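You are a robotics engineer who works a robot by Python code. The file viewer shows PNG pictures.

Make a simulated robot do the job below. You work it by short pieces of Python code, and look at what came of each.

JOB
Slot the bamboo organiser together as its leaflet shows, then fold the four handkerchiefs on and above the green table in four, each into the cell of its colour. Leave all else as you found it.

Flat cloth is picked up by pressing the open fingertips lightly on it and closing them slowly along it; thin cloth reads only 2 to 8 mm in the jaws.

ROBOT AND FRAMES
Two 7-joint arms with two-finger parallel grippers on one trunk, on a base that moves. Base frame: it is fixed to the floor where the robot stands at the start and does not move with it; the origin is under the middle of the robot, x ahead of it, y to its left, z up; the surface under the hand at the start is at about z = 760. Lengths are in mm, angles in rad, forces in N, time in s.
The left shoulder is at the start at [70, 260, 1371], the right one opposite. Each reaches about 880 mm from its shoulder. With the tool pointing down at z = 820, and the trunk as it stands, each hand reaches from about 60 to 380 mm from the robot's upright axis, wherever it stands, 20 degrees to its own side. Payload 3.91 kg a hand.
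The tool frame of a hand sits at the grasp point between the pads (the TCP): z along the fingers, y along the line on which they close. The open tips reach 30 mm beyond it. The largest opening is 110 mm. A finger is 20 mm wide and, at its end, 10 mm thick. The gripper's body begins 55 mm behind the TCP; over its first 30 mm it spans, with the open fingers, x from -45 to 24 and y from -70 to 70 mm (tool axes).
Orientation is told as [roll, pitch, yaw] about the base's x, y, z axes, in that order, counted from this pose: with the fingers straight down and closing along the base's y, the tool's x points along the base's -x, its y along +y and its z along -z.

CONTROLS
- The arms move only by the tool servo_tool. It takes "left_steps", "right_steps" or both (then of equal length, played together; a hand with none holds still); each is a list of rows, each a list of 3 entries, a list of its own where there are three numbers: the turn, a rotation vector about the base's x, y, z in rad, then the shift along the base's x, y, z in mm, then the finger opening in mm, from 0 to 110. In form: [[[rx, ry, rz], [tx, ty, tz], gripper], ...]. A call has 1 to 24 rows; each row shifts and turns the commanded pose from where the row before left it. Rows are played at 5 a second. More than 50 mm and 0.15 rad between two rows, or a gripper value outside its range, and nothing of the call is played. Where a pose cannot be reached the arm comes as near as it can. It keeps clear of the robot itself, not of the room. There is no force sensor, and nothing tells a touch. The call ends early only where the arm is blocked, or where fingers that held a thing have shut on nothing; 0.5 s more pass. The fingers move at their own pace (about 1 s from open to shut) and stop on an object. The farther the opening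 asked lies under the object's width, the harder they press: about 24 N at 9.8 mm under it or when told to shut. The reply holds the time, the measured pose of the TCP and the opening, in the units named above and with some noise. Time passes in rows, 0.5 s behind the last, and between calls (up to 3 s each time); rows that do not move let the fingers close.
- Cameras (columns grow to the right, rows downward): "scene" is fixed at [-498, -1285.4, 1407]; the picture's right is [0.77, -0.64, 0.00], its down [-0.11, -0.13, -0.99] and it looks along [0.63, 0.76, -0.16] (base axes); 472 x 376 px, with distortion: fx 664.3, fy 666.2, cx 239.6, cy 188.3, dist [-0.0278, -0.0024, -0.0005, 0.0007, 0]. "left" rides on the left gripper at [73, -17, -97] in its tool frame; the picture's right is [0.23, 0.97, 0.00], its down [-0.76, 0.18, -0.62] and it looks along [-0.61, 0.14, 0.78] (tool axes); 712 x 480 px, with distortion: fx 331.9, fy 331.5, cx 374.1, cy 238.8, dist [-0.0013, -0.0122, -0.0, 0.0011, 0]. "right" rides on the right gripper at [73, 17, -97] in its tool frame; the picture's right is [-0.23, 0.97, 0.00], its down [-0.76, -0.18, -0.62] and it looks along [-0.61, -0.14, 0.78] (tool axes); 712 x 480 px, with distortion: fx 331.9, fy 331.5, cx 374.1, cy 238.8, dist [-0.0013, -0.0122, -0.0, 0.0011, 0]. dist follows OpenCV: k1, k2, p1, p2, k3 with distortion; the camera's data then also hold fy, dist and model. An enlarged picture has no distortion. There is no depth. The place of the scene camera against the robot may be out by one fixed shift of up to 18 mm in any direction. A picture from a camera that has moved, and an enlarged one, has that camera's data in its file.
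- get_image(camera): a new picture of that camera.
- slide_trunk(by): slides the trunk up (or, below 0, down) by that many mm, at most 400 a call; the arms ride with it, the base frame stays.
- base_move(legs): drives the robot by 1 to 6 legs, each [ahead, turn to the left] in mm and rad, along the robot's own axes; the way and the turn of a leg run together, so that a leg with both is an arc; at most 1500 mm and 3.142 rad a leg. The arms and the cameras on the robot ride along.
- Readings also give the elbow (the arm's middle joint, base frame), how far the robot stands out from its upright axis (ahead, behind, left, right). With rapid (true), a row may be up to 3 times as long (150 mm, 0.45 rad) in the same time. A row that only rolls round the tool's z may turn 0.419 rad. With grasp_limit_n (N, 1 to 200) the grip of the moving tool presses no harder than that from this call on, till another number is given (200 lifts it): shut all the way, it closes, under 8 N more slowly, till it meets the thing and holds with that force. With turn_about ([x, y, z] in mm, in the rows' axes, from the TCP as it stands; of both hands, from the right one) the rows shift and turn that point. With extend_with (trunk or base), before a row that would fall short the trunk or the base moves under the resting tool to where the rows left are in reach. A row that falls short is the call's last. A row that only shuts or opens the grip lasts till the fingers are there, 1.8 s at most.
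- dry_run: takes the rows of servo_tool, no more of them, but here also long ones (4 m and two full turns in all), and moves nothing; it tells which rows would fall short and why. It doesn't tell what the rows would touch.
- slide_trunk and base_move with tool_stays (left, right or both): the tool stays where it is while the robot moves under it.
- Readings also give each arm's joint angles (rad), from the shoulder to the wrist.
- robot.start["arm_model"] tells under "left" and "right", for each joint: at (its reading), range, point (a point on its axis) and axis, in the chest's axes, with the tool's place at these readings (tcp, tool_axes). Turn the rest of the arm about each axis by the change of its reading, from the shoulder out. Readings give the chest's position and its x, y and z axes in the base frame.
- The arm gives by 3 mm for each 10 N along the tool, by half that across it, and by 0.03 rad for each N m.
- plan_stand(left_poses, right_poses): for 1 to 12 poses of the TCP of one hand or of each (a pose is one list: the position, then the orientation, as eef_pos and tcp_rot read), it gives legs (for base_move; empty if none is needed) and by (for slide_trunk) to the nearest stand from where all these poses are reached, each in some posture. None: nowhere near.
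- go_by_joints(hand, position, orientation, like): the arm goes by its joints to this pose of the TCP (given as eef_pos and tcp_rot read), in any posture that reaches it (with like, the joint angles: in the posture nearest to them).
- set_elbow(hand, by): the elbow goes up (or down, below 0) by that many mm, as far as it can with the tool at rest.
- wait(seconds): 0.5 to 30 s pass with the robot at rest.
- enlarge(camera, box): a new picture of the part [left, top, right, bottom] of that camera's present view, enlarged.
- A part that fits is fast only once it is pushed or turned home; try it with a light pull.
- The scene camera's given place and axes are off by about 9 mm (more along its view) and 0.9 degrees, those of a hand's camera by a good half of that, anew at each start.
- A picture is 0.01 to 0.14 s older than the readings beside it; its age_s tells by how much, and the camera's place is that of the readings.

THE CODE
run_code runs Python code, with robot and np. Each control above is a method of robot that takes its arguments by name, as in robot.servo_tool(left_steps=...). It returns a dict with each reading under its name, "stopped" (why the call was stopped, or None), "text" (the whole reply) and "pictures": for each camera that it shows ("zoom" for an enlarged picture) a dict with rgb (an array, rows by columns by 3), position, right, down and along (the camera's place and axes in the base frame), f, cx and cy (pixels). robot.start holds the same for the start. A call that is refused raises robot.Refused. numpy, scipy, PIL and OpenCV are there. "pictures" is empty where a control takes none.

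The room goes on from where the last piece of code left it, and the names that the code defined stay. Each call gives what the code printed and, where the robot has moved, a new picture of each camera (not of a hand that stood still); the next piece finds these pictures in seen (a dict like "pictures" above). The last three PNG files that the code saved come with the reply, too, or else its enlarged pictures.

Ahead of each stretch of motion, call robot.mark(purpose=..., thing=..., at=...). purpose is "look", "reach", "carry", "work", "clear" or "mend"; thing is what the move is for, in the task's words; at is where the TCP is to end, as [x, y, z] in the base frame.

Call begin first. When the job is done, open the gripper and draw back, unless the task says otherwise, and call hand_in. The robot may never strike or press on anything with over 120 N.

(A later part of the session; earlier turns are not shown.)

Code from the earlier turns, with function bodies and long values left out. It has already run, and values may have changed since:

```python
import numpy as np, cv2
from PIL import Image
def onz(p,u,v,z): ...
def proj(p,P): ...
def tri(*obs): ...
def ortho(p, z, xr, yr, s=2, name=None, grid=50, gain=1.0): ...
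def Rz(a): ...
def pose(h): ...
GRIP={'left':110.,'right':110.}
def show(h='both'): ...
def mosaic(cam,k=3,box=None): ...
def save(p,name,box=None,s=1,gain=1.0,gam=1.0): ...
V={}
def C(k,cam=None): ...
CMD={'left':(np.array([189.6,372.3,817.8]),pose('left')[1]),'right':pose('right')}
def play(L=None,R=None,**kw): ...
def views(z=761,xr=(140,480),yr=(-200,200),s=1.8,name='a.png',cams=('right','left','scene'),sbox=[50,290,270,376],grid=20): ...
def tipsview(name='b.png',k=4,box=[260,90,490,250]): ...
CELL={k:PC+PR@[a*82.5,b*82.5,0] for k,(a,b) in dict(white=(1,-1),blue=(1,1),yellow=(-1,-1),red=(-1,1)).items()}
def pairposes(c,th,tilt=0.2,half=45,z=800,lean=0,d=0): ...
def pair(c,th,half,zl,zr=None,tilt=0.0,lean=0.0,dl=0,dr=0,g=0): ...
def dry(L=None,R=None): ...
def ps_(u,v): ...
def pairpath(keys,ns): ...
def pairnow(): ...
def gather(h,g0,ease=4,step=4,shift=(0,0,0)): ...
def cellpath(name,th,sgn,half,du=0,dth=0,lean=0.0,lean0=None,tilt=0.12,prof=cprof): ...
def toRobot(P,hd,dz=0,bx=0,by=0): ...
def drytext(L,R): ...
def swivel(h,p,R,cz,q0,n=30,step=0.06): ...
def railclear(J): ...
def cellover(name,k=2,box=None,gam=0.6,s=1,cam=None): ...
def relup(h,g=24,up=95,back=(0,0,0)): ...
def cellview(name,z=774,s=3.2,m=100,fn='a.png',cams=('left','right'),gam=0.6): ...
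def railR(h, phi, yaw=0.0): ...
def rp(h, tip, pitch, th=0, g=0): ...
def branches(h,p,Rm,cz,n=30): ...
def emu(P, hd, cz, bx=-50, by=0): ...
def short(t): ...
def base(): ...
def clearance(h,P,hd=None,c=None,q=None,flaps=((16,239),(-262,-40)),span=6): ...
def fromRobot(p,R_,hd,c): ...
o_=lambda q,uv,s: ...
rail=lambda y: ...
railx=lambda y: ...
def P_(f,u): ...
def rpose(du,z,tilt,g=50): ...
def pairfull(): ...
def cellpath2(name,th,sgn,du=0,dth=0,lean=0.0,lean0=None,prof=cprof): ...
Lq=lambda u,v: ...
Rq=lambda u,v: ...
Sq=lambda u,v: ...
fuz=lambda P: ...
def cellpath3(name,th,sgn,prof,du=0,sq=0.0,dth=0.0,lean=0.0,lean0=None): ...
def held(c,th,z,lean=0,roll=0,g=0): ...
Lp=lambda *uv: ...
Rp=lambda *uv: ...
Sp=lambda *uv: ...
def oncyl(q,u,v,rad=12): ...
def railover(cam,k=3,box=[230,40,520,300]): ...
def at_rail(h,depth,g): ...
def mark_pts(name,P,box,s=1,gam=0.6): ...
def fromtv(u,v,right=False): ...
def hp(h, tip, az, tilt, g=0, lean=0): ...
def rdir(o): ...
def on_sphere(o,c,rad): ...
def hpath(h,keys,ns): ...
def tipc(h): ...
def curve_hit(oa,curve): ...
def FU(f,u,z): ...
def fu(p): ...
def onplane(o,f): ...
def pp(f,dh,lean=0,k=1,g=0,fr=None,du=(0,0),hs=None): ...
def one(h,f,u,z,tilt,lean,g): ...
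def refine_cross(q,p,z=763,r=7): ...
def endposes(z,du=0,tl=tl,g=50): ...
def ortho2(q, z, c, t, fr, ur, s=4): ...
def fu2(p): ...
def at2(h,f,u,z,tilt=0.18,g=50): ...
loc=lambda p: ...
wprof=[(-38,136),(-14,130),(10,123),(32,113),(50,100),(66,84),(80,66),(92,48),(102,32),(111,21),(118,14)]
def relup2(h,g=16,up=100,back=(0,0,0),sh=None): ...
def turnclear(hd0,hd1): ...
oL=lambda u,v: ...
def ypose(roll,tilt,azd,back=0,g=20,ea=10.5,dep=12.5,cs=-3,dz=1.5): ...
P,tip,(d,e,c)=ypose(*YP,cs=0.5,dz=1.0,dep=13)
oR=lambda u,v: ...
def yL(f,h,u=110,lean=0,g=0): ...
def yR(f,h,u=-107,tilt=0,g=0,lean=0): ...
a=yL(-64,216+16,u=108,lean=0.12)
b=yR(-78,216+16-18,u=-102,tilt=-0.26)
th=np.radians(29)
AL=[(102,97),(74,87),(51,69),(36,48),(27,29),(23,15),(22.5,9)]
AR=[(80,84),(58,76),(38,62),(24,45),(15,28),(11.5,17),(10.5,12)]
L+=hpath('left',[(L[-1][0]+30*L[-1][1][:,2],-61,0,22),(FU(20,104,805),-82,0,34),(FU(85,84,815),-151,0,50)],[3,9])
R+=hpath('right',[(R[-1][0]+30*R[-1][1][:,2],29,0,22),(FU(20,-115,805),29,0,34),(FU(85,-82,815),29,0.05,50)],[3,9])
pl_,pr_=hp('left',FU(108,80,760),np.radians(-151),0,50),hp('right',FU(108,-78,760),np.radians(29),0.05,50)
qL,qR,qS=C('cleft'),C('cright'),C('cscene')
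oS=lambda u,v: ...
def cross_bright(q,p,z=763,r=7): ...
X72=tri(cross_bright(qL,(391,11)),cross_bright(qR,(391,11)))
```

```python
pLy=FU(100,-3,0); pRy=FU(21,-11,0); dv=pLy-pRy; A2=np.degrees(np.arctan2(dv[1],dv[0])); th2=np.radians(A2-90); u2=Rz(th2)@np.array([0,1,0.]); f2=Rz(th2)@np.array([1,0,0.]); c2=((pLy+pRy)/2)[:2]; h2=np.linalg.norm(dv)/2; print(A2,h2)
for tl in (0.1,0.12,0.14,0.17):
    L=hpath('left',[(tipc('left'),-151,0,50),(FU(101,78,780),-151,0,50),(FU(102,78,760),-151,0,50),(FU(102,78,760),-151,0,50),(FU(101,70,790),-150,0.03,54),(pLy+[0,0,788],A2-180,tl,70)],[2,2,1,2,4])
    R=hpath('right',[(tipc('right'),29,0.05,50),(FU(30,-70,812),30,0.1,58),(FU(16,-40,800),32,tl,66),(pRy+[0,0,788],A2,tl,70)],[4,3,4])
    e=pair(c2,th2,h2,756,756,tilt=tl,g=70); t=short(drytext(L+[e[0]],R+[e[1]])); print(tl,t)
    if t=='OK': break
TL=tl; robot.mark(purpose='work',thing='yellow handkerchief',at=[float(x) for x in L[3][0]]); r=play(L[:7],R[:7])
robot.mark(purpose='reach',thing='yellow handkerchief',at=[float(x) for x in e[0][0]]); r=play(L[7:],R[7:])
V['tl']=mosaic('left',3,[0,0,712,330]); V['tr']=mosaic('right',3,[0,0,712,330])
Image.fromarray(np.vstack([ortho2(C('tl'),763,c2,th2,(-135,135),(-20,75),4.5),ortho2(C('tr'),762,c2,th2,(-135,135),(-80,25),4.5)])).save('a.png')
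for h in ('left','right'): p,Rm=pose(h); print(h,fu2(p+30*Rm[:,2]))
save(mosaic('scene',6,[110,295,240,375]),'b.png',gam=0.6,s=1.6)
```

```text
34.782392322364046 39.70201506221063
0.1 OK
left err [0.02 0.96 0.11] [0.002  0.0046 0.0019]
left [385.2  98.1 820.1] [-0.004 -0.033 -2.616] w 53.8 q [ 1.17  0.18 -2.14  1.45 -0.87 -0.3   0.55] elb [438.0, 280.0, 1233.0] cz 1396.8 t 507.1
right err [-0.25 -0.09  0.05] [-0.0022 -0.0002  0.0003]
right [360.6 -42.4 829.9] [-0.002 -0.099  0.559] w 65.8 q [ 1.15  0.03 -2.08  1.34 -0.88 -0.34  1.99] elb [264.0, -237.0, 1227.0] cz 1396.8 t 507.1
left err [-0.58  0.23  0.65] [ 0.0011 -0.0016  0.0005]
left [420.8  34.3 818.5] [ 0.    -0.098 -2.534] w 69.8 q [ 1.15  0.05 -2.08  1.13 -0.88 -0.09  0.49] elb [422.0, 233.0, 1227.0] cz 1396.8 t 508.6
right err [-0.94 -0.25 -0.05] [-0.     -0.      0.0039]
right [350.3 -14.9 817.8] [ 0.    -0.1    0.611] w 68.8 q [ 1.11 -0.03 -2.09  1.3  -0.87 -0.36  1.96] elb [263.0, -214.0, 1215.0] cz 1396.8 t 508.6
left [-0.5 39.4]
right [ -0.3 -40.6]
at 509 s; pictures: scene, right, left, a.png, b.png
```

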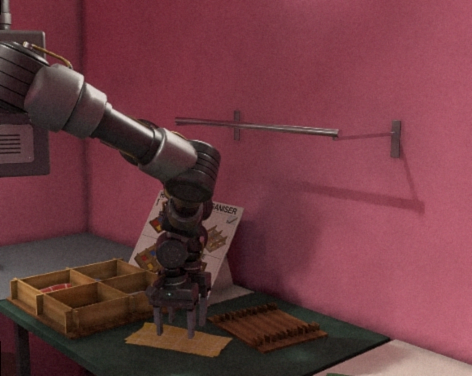

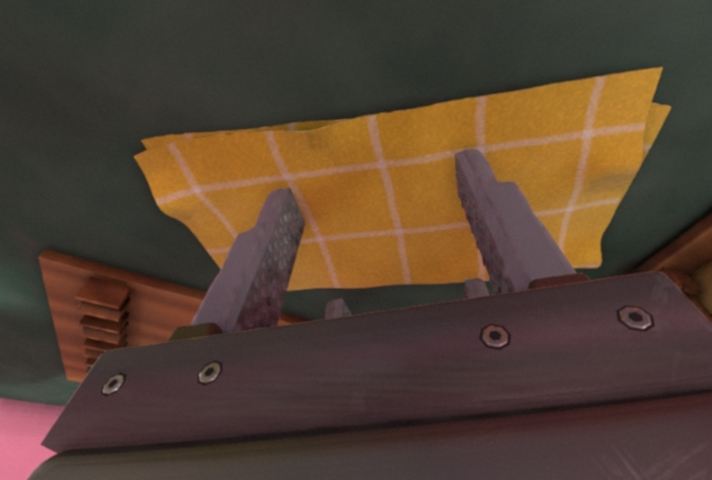

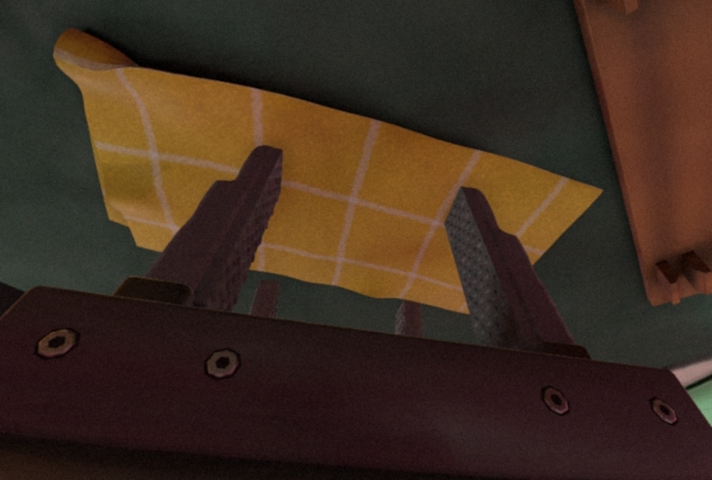

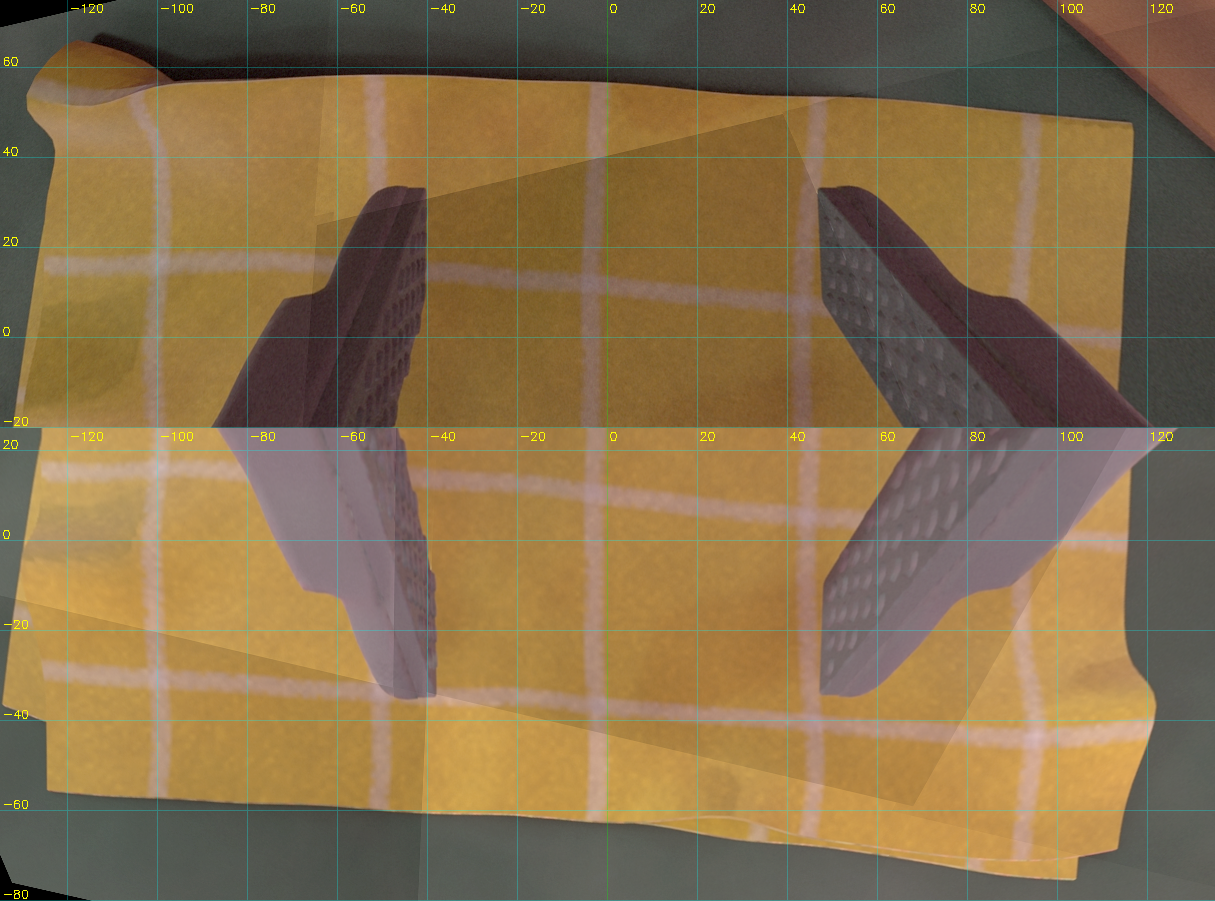

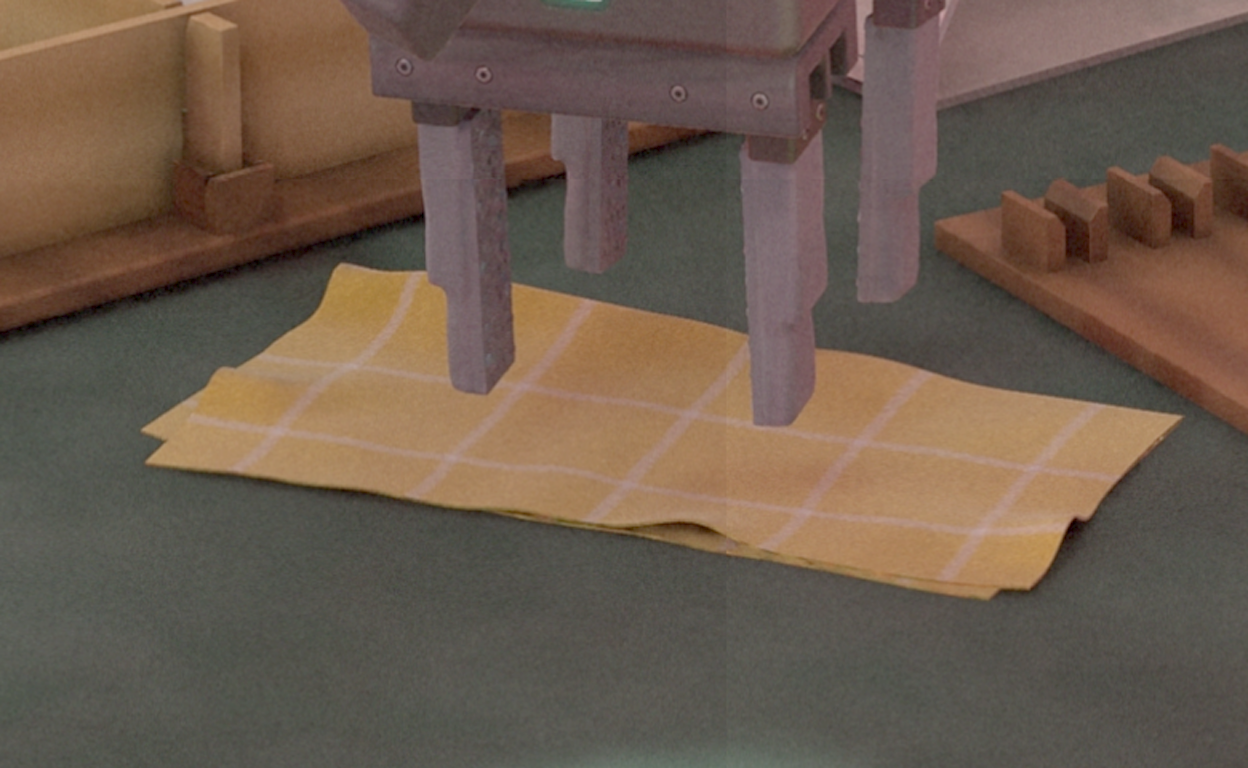

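```python
show()
print(CMD, GRIP)
```

```text
left [420.8  34.3 818.5] [ 0.    -0.098 -2.534] w 69.8 q [ 1.15  0.05 -2.08  1.13 -0.88 -0.09  0.49] elb [422.0, 233.0, 1227.0] cz 1396.8 t 508.6
right [350.3 -14.9 817.8] [ 0.    -0.1    0.611] w 68.8 q [ 1.11 -0.03 -2.09  1.3  -0.87 -0.36  1.96] elb [263.0, -214.0, 1215.0] cz 1396.8 t 508.6
{'left': (array([421.38,  34.07, 817.85]), array([[ 0.82,  0.57, -0.08],
       [ 0.57, -0.82, -0.06],
       [-0.1 ,  0.  , -1.  ]])), 'right': (array([351.24, -14.65, 817.85]), array([[-0.82, -0.57,  0.08],
       [-0.57,  0.82,  0.06],
       [-0.1 ,  0.  , -1.  ]]))} {'left': 70.0, 'right': 70.0}
at 509 s; pictures: none, as the robot has not moved
```

```python
a=robot.get_image('left')['pictures']['left']; b=robot.get_image('right')['pictures']['right']; c=robot.get_image('scene')['pictures']['scene']
save(np.hstack([a['rgb'],b['rgb']]),'a.png',gam=0.7)
save(c,'b.png',s=2)
```

```text
Traceback (most recent call last):
  File "code277", line 1, in <module>
    a=robot.get_image('left')['pictures']['left']; b=robot.get_image('right')['pictures']['right']; c=robot.get_image('scene')['pictures']['scene']
      ~~~~~~~~~~~~~~~^^^^^^^^
TypeError: Robot.__getattr__.<locals>.call() takes 0 positional arguments but 1 was given
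at 509 s; pictures: none, as the robot has not moved
```

```python
a=robot.get_image(camera='left')['pictures']['left']; b=robot.get_image(camera='right')['pictures']['right']; c=robot.get_image(camera='scene')['pictures']['scene']
save(np.hstack([a['rgb'],b['rgb']]),'a.png',gam=0.7)
save(c,'b.png',s=2)
V['yl']=mosaic('left',3,[0,0,712,400]); V['yr']=mosaic('right',3,[0,0,712,400])
Image.fromarray(np.hstack([ortho2(C('yl'),762,c2,th2,(-150,150),(-110,110),2.6),ortho2(C('yr'),762,c2,th2,(-150,150),(-110,110),2.6)])).save('c.png')
for h in ('left','right'):
    p,Rm=pose(h); print(h,fu2(p+30*Rm[:,2]),(p+30*Rm[:,2])[2],p-CMD[h][0])
```

```text
left [-0.5 39.4] 788.6439447408837 [-0.58  0.23  0.65]
right [ -0.3 -40.6] 787.9498750416592 [-0.94 -0.25 -0.05]
at 509 s; pictures: a.png, b.png, c.png
```

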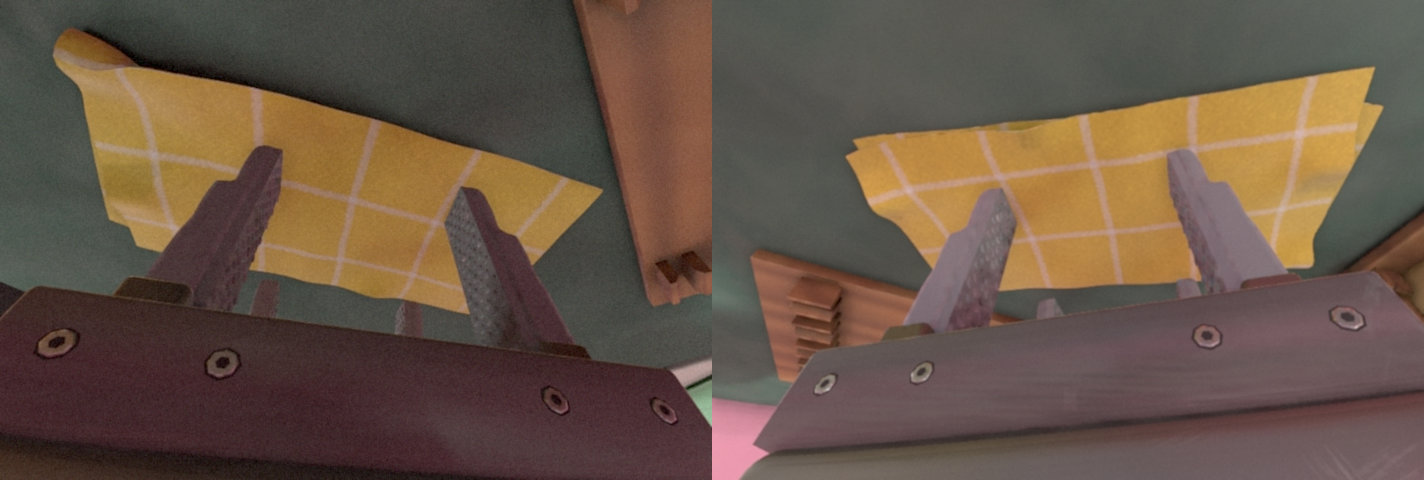

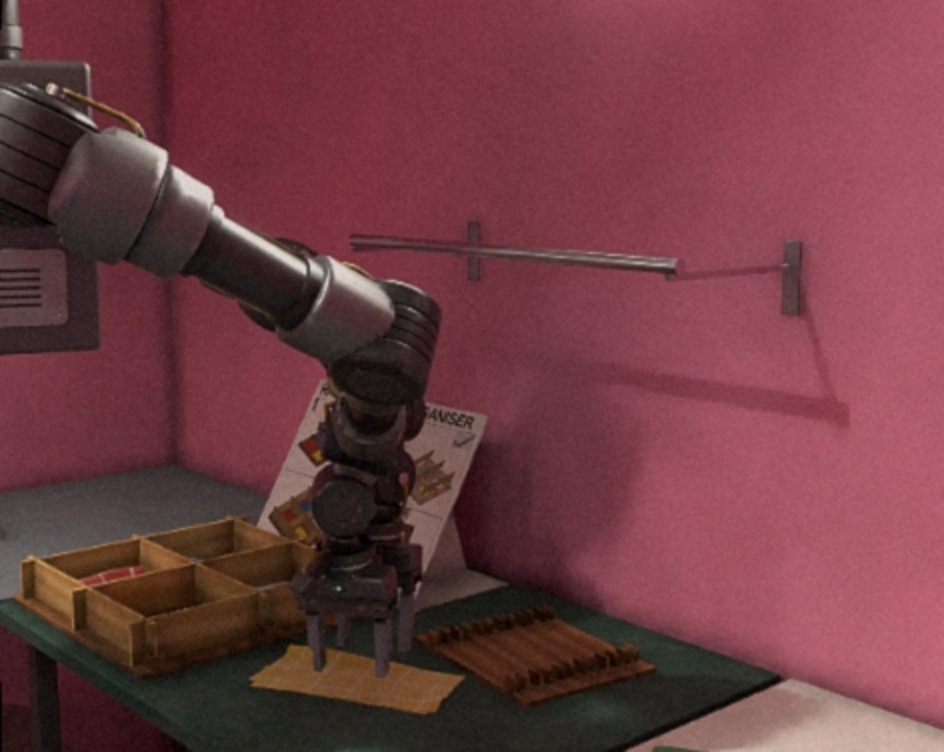

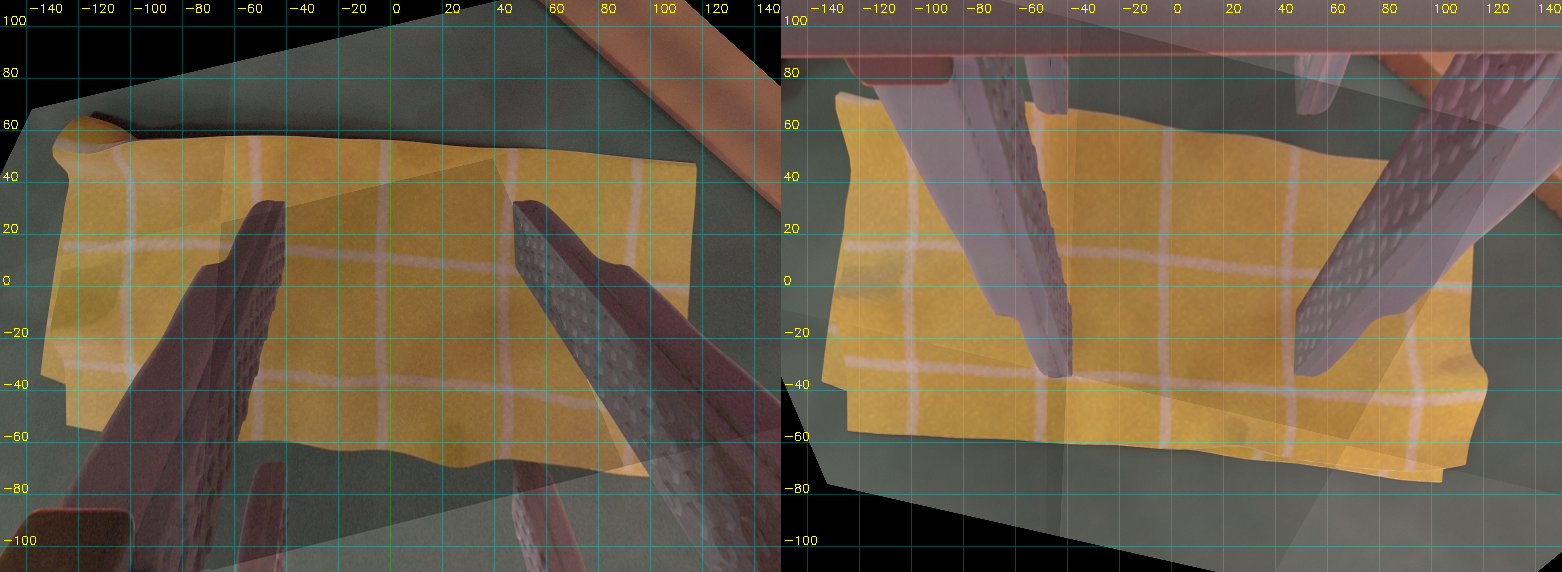

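```python
eL=(pose('left')[0]-CMD['left'][0])*[1,1,0]; eR=(pose('right')[0]-CMD['right'][0])*[1,1,0]
print(eL,eR)
L=[at2('left',-2.5,39,768,0.1,70),at2('left',-2.5,39,759,0.1,70),at2('left',-2.5,39,755.5,0.1,70)]
R=[at2('right',-3.0,-41.5,768,0.1,70),at2('right',-3.0,-41.5,759,0.1,70),at2('right',-3.0,-41.5,755.5,0.1,70)]
robot.mark(purpose='reach',thing='yellow handkerchief',at=[float(x) for x in R[-1][0]])
play(L,R)
for h in ('left','right'):
    p,Rm=pose(h); print(h,fu2(p+30*Rm[:,2]),(p+30*Rm[:,2])[2])
V['yl']=mosaic('left',3,[0,0,712,400]); V['yr']=mosaic('right',3,[0,0,712,400])
Image.fromarray(np.hstack([ortho2(C('yl'),762,c2,th2,(-70,70),(-80,80),5),ortho2(C('yr'),762,c2,th2,(-70,70),(-80,80),5)])).save('c.png')
```

```text
[-0.58  0.23  0.  ] [-0.94 -0.25 -0.  ]
left err [0.05 0.62 6.75] [ 0.0063 -0.009   0.0005]
left [420.   36.1 792.1] [ 0.    -0.089 -2.534] w 70.0 q [ 1.09  0.02 -2.11  1.01 -0.84 -0.07  0.43] elb [408.0, 224.0, 1208.0] cz 1396.6 t 509.5
right err [-0.29  0.06  7.15] [ 0.0006 -0.0008  0.0039]
right [348.7 -12.9 792.5] [ 0.    -0.101  0.611] w 68.8 q [ 1.07 -0.06 -2.14  1.2  -0.81 -0.33  1.91] elb [257.0, -201.0, 1200.0] cz 1396.6 t 509.5
left [-2.5 40.1] 762.2187365929034
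right [ -2.9 -40.8] 762.6528849687207
at 510 s; pictures: scene, right, left, c.png
```

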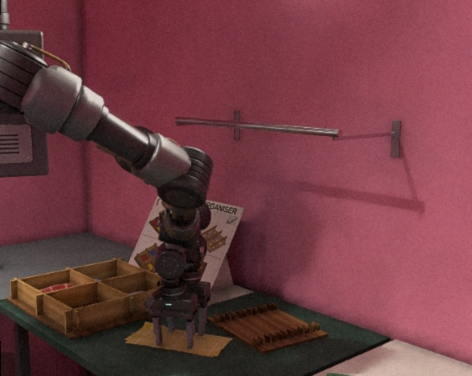

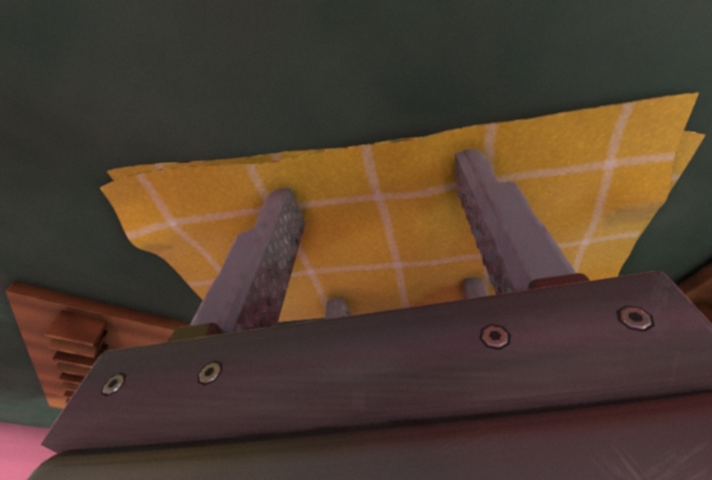

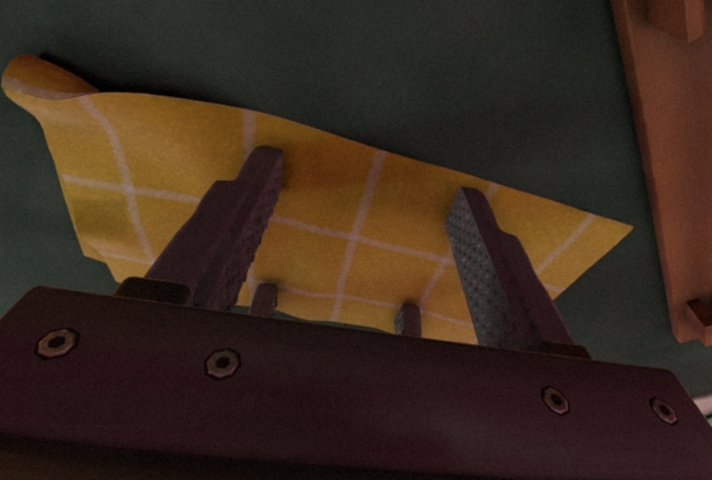

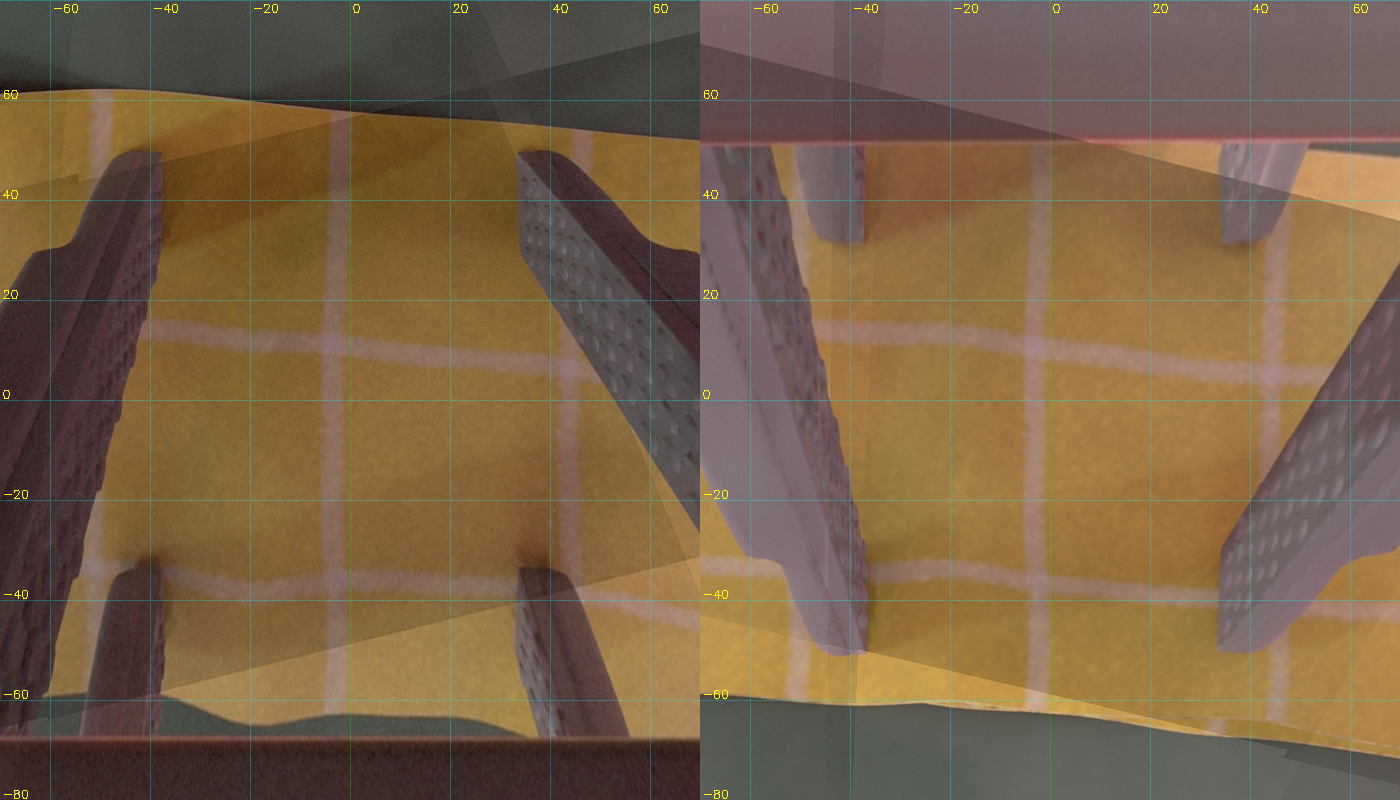

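```python
robot.mark(purpose='work',thing='yellow handkerchief',at=[float(x) for x in CMD['right'][0]])
play(gather('left',70),gather('right',70))
tipsview('b.png')
```

```text
left err [-1.05  0.62  2.95] [-0.0022 -0.0003  0.0037]
left [418.9  36.1 792.3] [ 0.002 -0.101 -2.531] w 2.8 q [ 1.09  0.03 -2.1   1.03 -0.84 -0.07  0.44] elb [410.0, 228.0, 1208.0] cz 1395.7 t 516.1
right err [-0.89  1.86  3.25] [-0.0006  0.0008  0.0069]
right [348.1 -11.1 792.6] [ 0.    -0.099  0.614] w 3.5 q [ 1.07 -0.06 -2.13  1.21 -0.82 -0.34  1.91] elb [257.0, -201.0, 1200.0] cz 1395.7 t 516.1
at 516 s; pictures: scene, right, left, b.png
```

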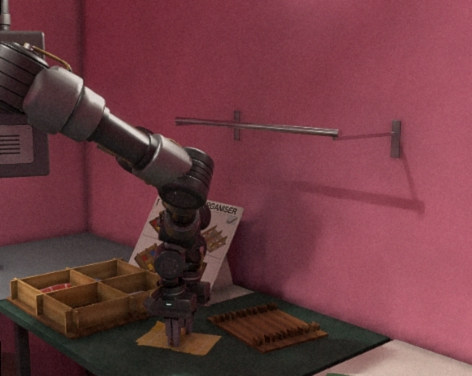

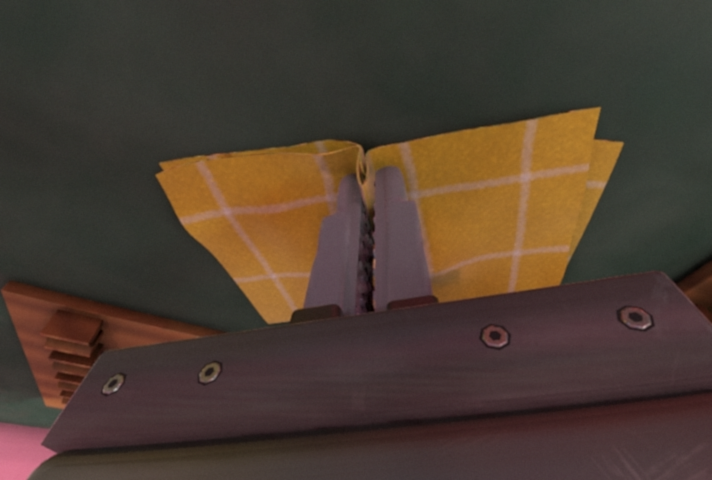

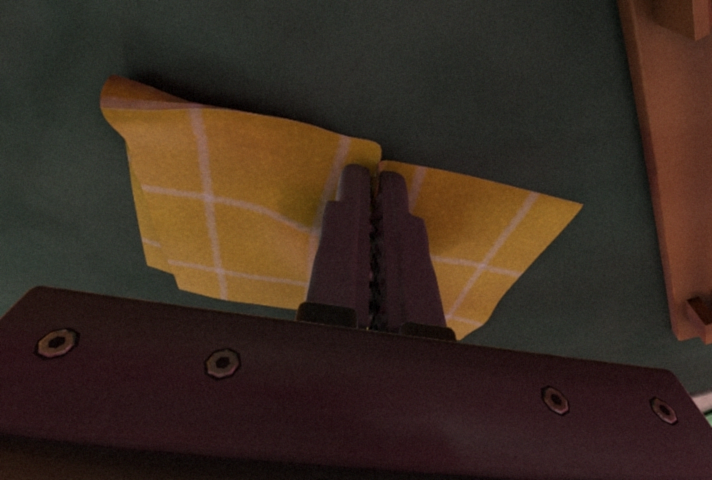

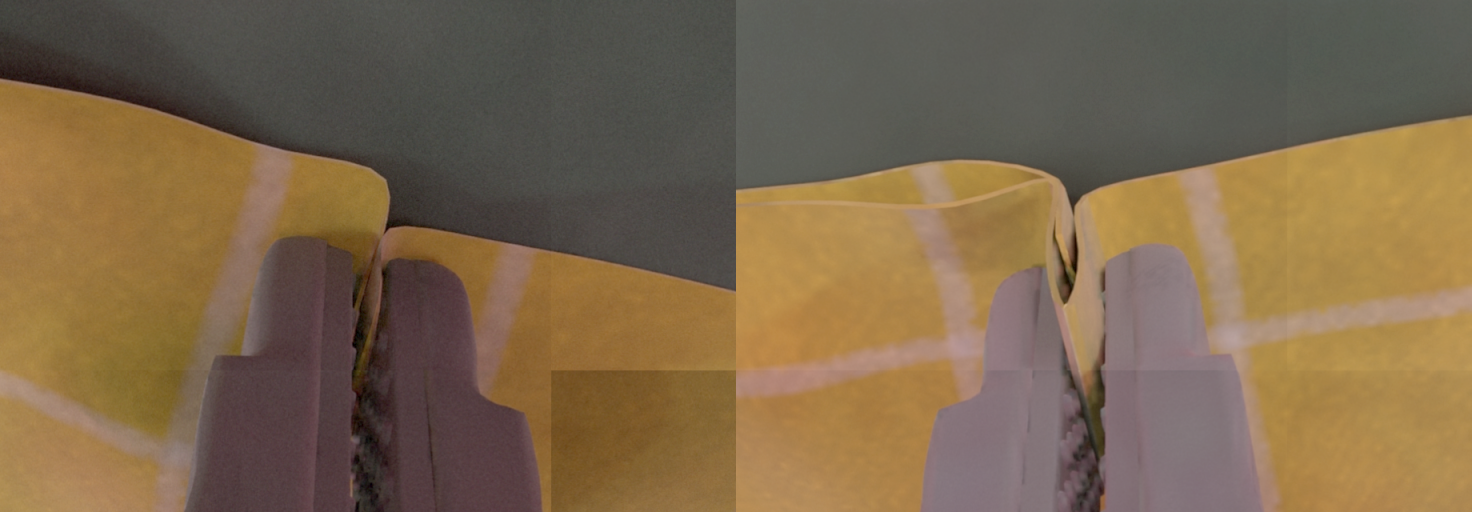

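```python
def upw(h,dzs):
    p,Rm=CMD[h]; return [(p+[0,0,d],Rm,0.) for d in dzs]
robot.mark(purpose='work',thing='yellow handkerchief',at=[float(x) for x in CMD['right'][0]+[0,0,150]])
play(upw('left',[8,18,30,42]),upw('right',[8,18,30,42]))
tipsview('b.png',k=3,box=[180,60,580,300])
s=mosaic('scene',6,[120,300,250,370]); save(s,'a.png',gam=0.6)
```

```text
left err [-0.15  0.82  0.65] [-0.003  -0.0009  0.0058]
left [419.8  36.3 832. ] [ 0.003 -0.101 -2.529] w 2.8 q [ 1.18  0.07 -2.08  1.2  -0.89 -0.1   0.53] elb [430.0, 240.0, 1237.0] cz 1396.4 t 517.4
right err [ 0.11 -0.44  0.95] [-0.0038 -0.0015  0.0065]
right [349.1 -13.4 832.3] [-0.004 -0.099  0.614] w 3.4 q [ 1.13 -0.02 -2.08  1.35 -0.91 -0.37  2.  ] elb [267.0, -218.0, 1223.0] cz 1396.4 t 517.4
at 517 s; pictures: scene, right, left, b.png, a.png
```

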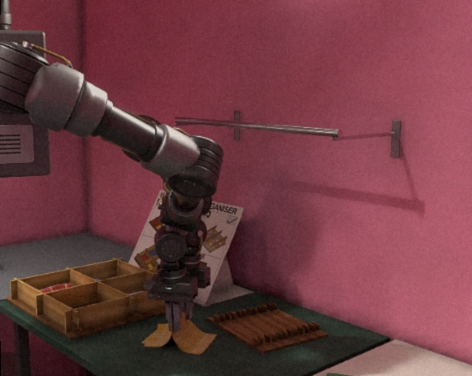

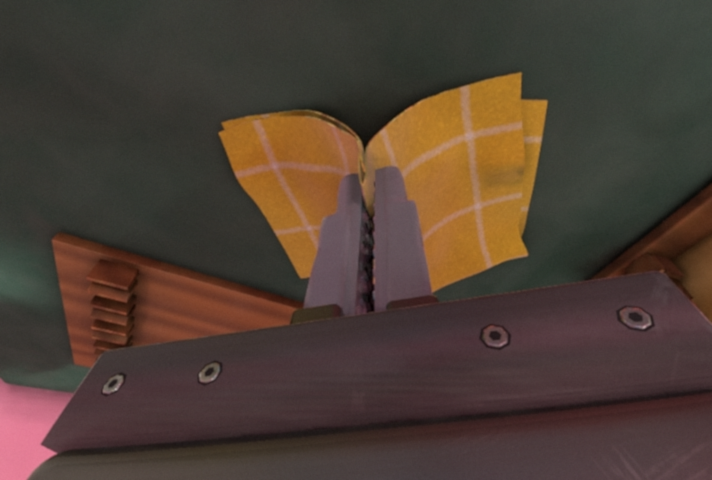

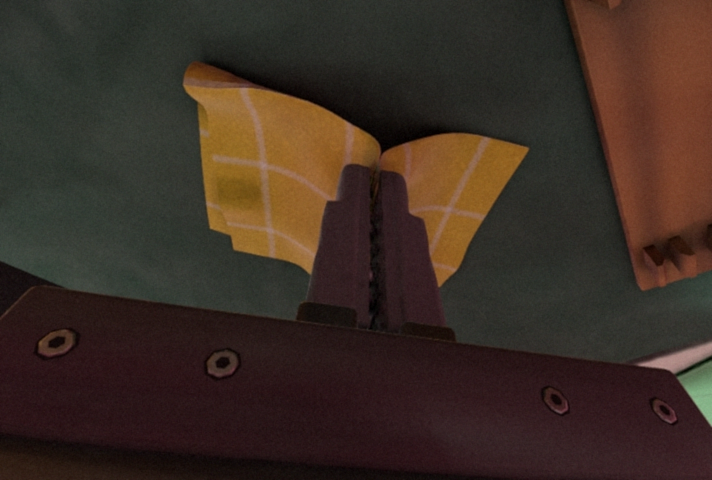

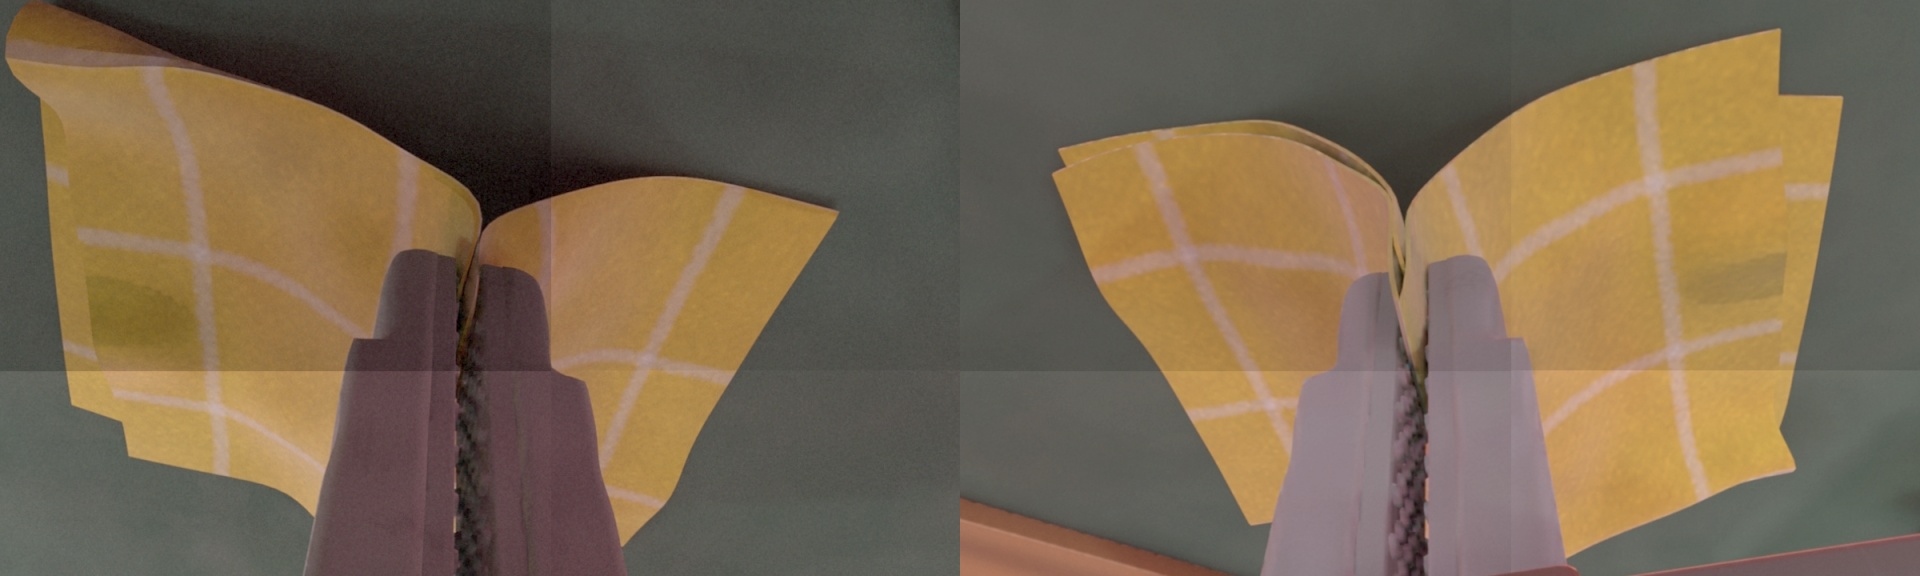

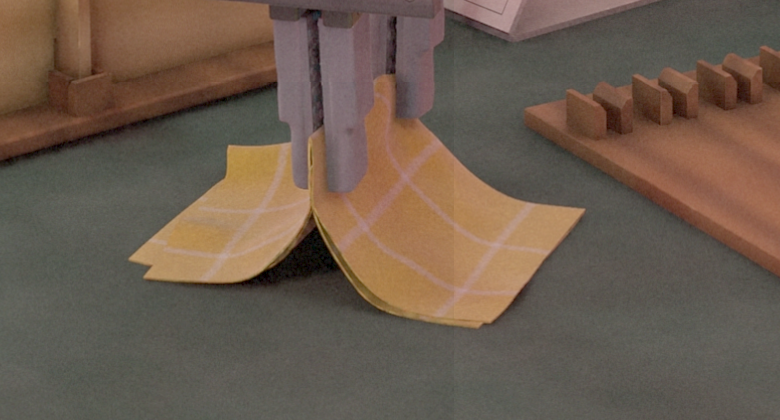

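```python
play(upw('left',[15,35,55,75,92,104]),upw('right',[15,35,55,75,92,104]))
tipsview('b.png',k=3,box=[180,60,580,300])
s=mosaic('scene',6,[110,255,250,370]); V['s']=s; save(s,'a.png',gam=0.6)
print(pairnow())
```

```text
left err [-0.15  0.82  0.85] [-0.003  -0.0009  0.0058]
left [419.8  36.3 936.2] [ 0.003 -0.101 -2.529] w 2.8 q [ 1.37  0.15 -1.99  1.52 -1.04 -0.1   0.72] elb [461.0, 260.0, 1308.0] cz 1396.4 t 519.0
right err [-0.19 -0.34 -0.05] [-0.003  -0.0009  0.0056]
right [348.8 -13.3 935.3] [-0.003 -0.099  0.613] w 3.4 q [ 1.33  0.02 -1.98  1.65 -1.1  -0.34  2.24] elb [289.0, -240.0, 1293.0] cz 1396.4 t 519.0
(array([384.47,  11.26]), np.float64(-0.9723827458005069), np.float64(39.963477942710725), np.float64(905.5), np.float64(905.5))
at 520 s; pictures: scene, right, left, b.png, a.png
```

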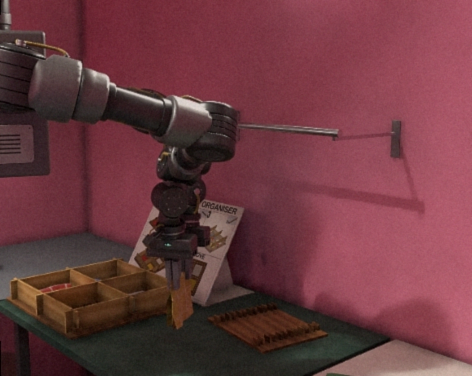

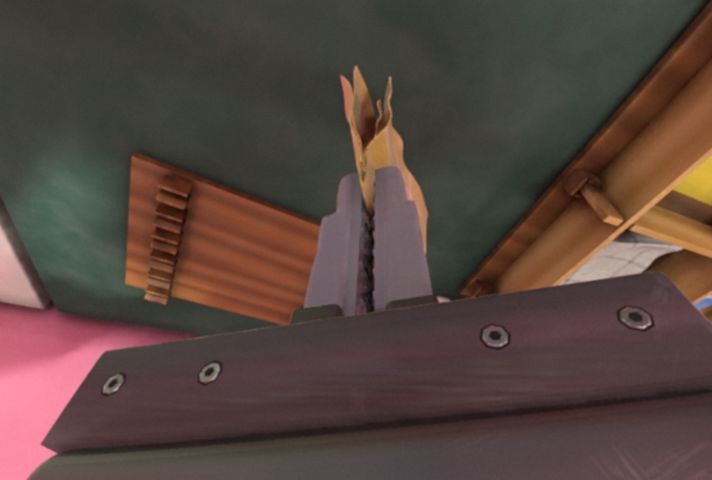

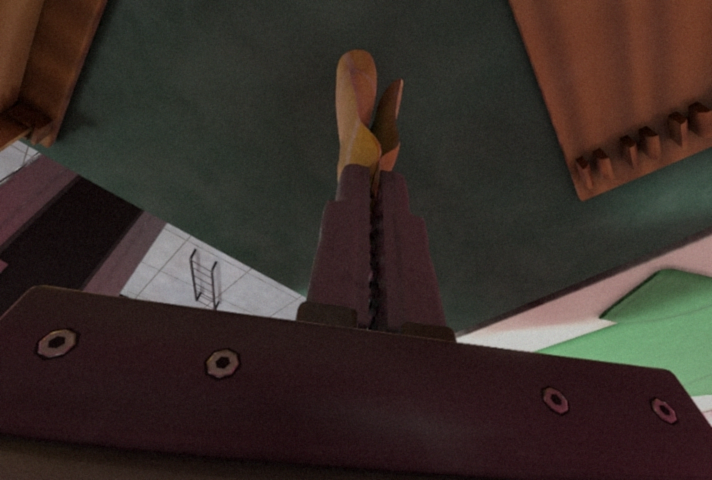

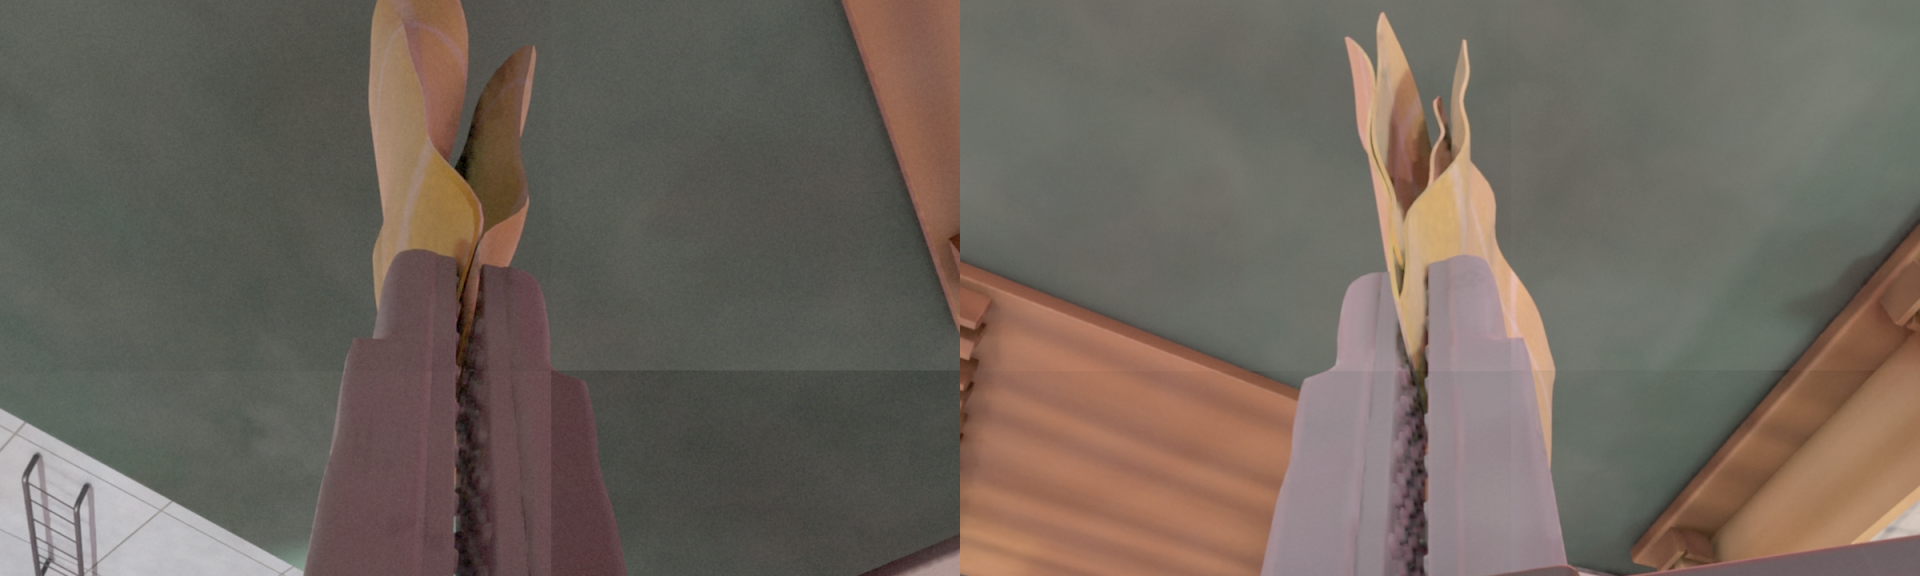

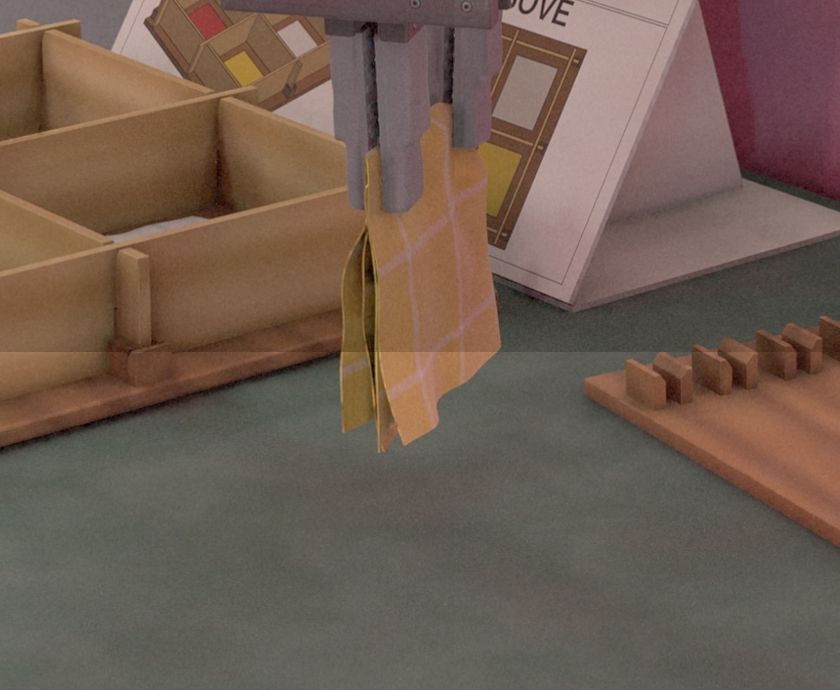

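```python
V['r']=mosaic('right',3,[180,40,580,300]); V['l']=mosaic('left',3,[180,30,580,300])
save(np.hstack([V['r']['rgb'][:500,350:800],V['l']['rgb'][:500,350:800]]),'a.png',gam=0.6,s=1.6)
print(wprof)
```

```text
[(-38, 136), (-14, 130), (10, 123), (32, 113), (50, 100), (66, 84), (80, 66), (92, 48), (102, 32), (111, 21), (118, 14)]
at 520 s; pictures: a.png
```

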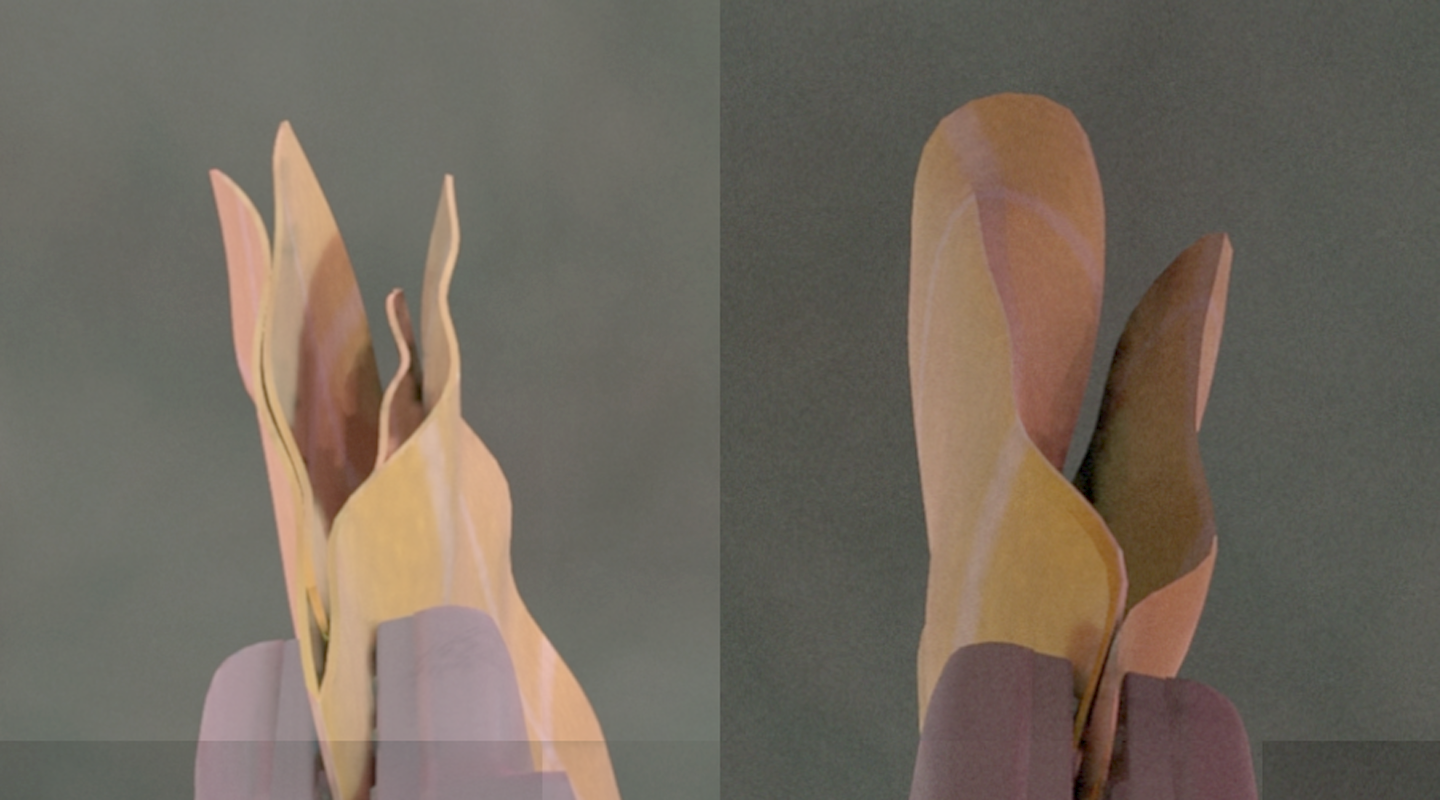

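```python
def rr(x,y): return (C('r'),350+x/1.6,y/1.6)
def ll(x,y): return (C('l'),350+(x-720)/1.6,y/1.6)
for nm,a,b in (('+f top',rr(212,171),(405,447)),('+f inner',rr(287,122),(381,452)),('-f outer',rr(449,176),(345,432)),('+f crease',ll(1226,235),(500,347))):
    P,e=tri(a,(C('s'),*b)); print(nm,P,fu2(P),905.5-P[2],e)
print(base(), pairfull())
print(CELL)
```

```text
+f top [343.24 -36.18 812.25] [ 13.1 -61.6] 93.25087199179075 [0.3, 0.3]
+f inner [335.67 -29.55 809.84] [  3.4 -64. ] 95.65711154578969 [0.3, 0.3]
-f outer [332.93  -8.74 812.55] [-15.3 -54.4] 92.94948602530337 [0.0, 0.0]
+f crease [437.13  30.95 812.65] [11.6 53.9] 92.85293964245795 [0.3, 0.3]
(np.float64(-0.3243753862926513), array([ -46.2,  124.3, 1396.4])) [(array([ 0.  , 39.96,  0.  ]), array([[-0.01,  1.  ,  0.  ],
       [ 0.99,  0.01, -0.1 ],
       [-0.1 ,  0.  , -1.  ]])), (array([ -0.  , -39.96,   0.  ]), array([[ 0.01, -1.  , -0.  ],
       [-0.99, -0.01,  0.1 ],
       [-0.1 ,  0.  , -1.  ]]))]
{'white': array([439.66, 299.23,   0.  ]), 'blue': array([433.89, 464.13,   0.  ]), 'yellow': array([274.76, 293.47,   0.  ]), 'red': array([268.99, 458.37,   0.  ])}
at 520 s; pictures: none, as the robot has not moved
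```

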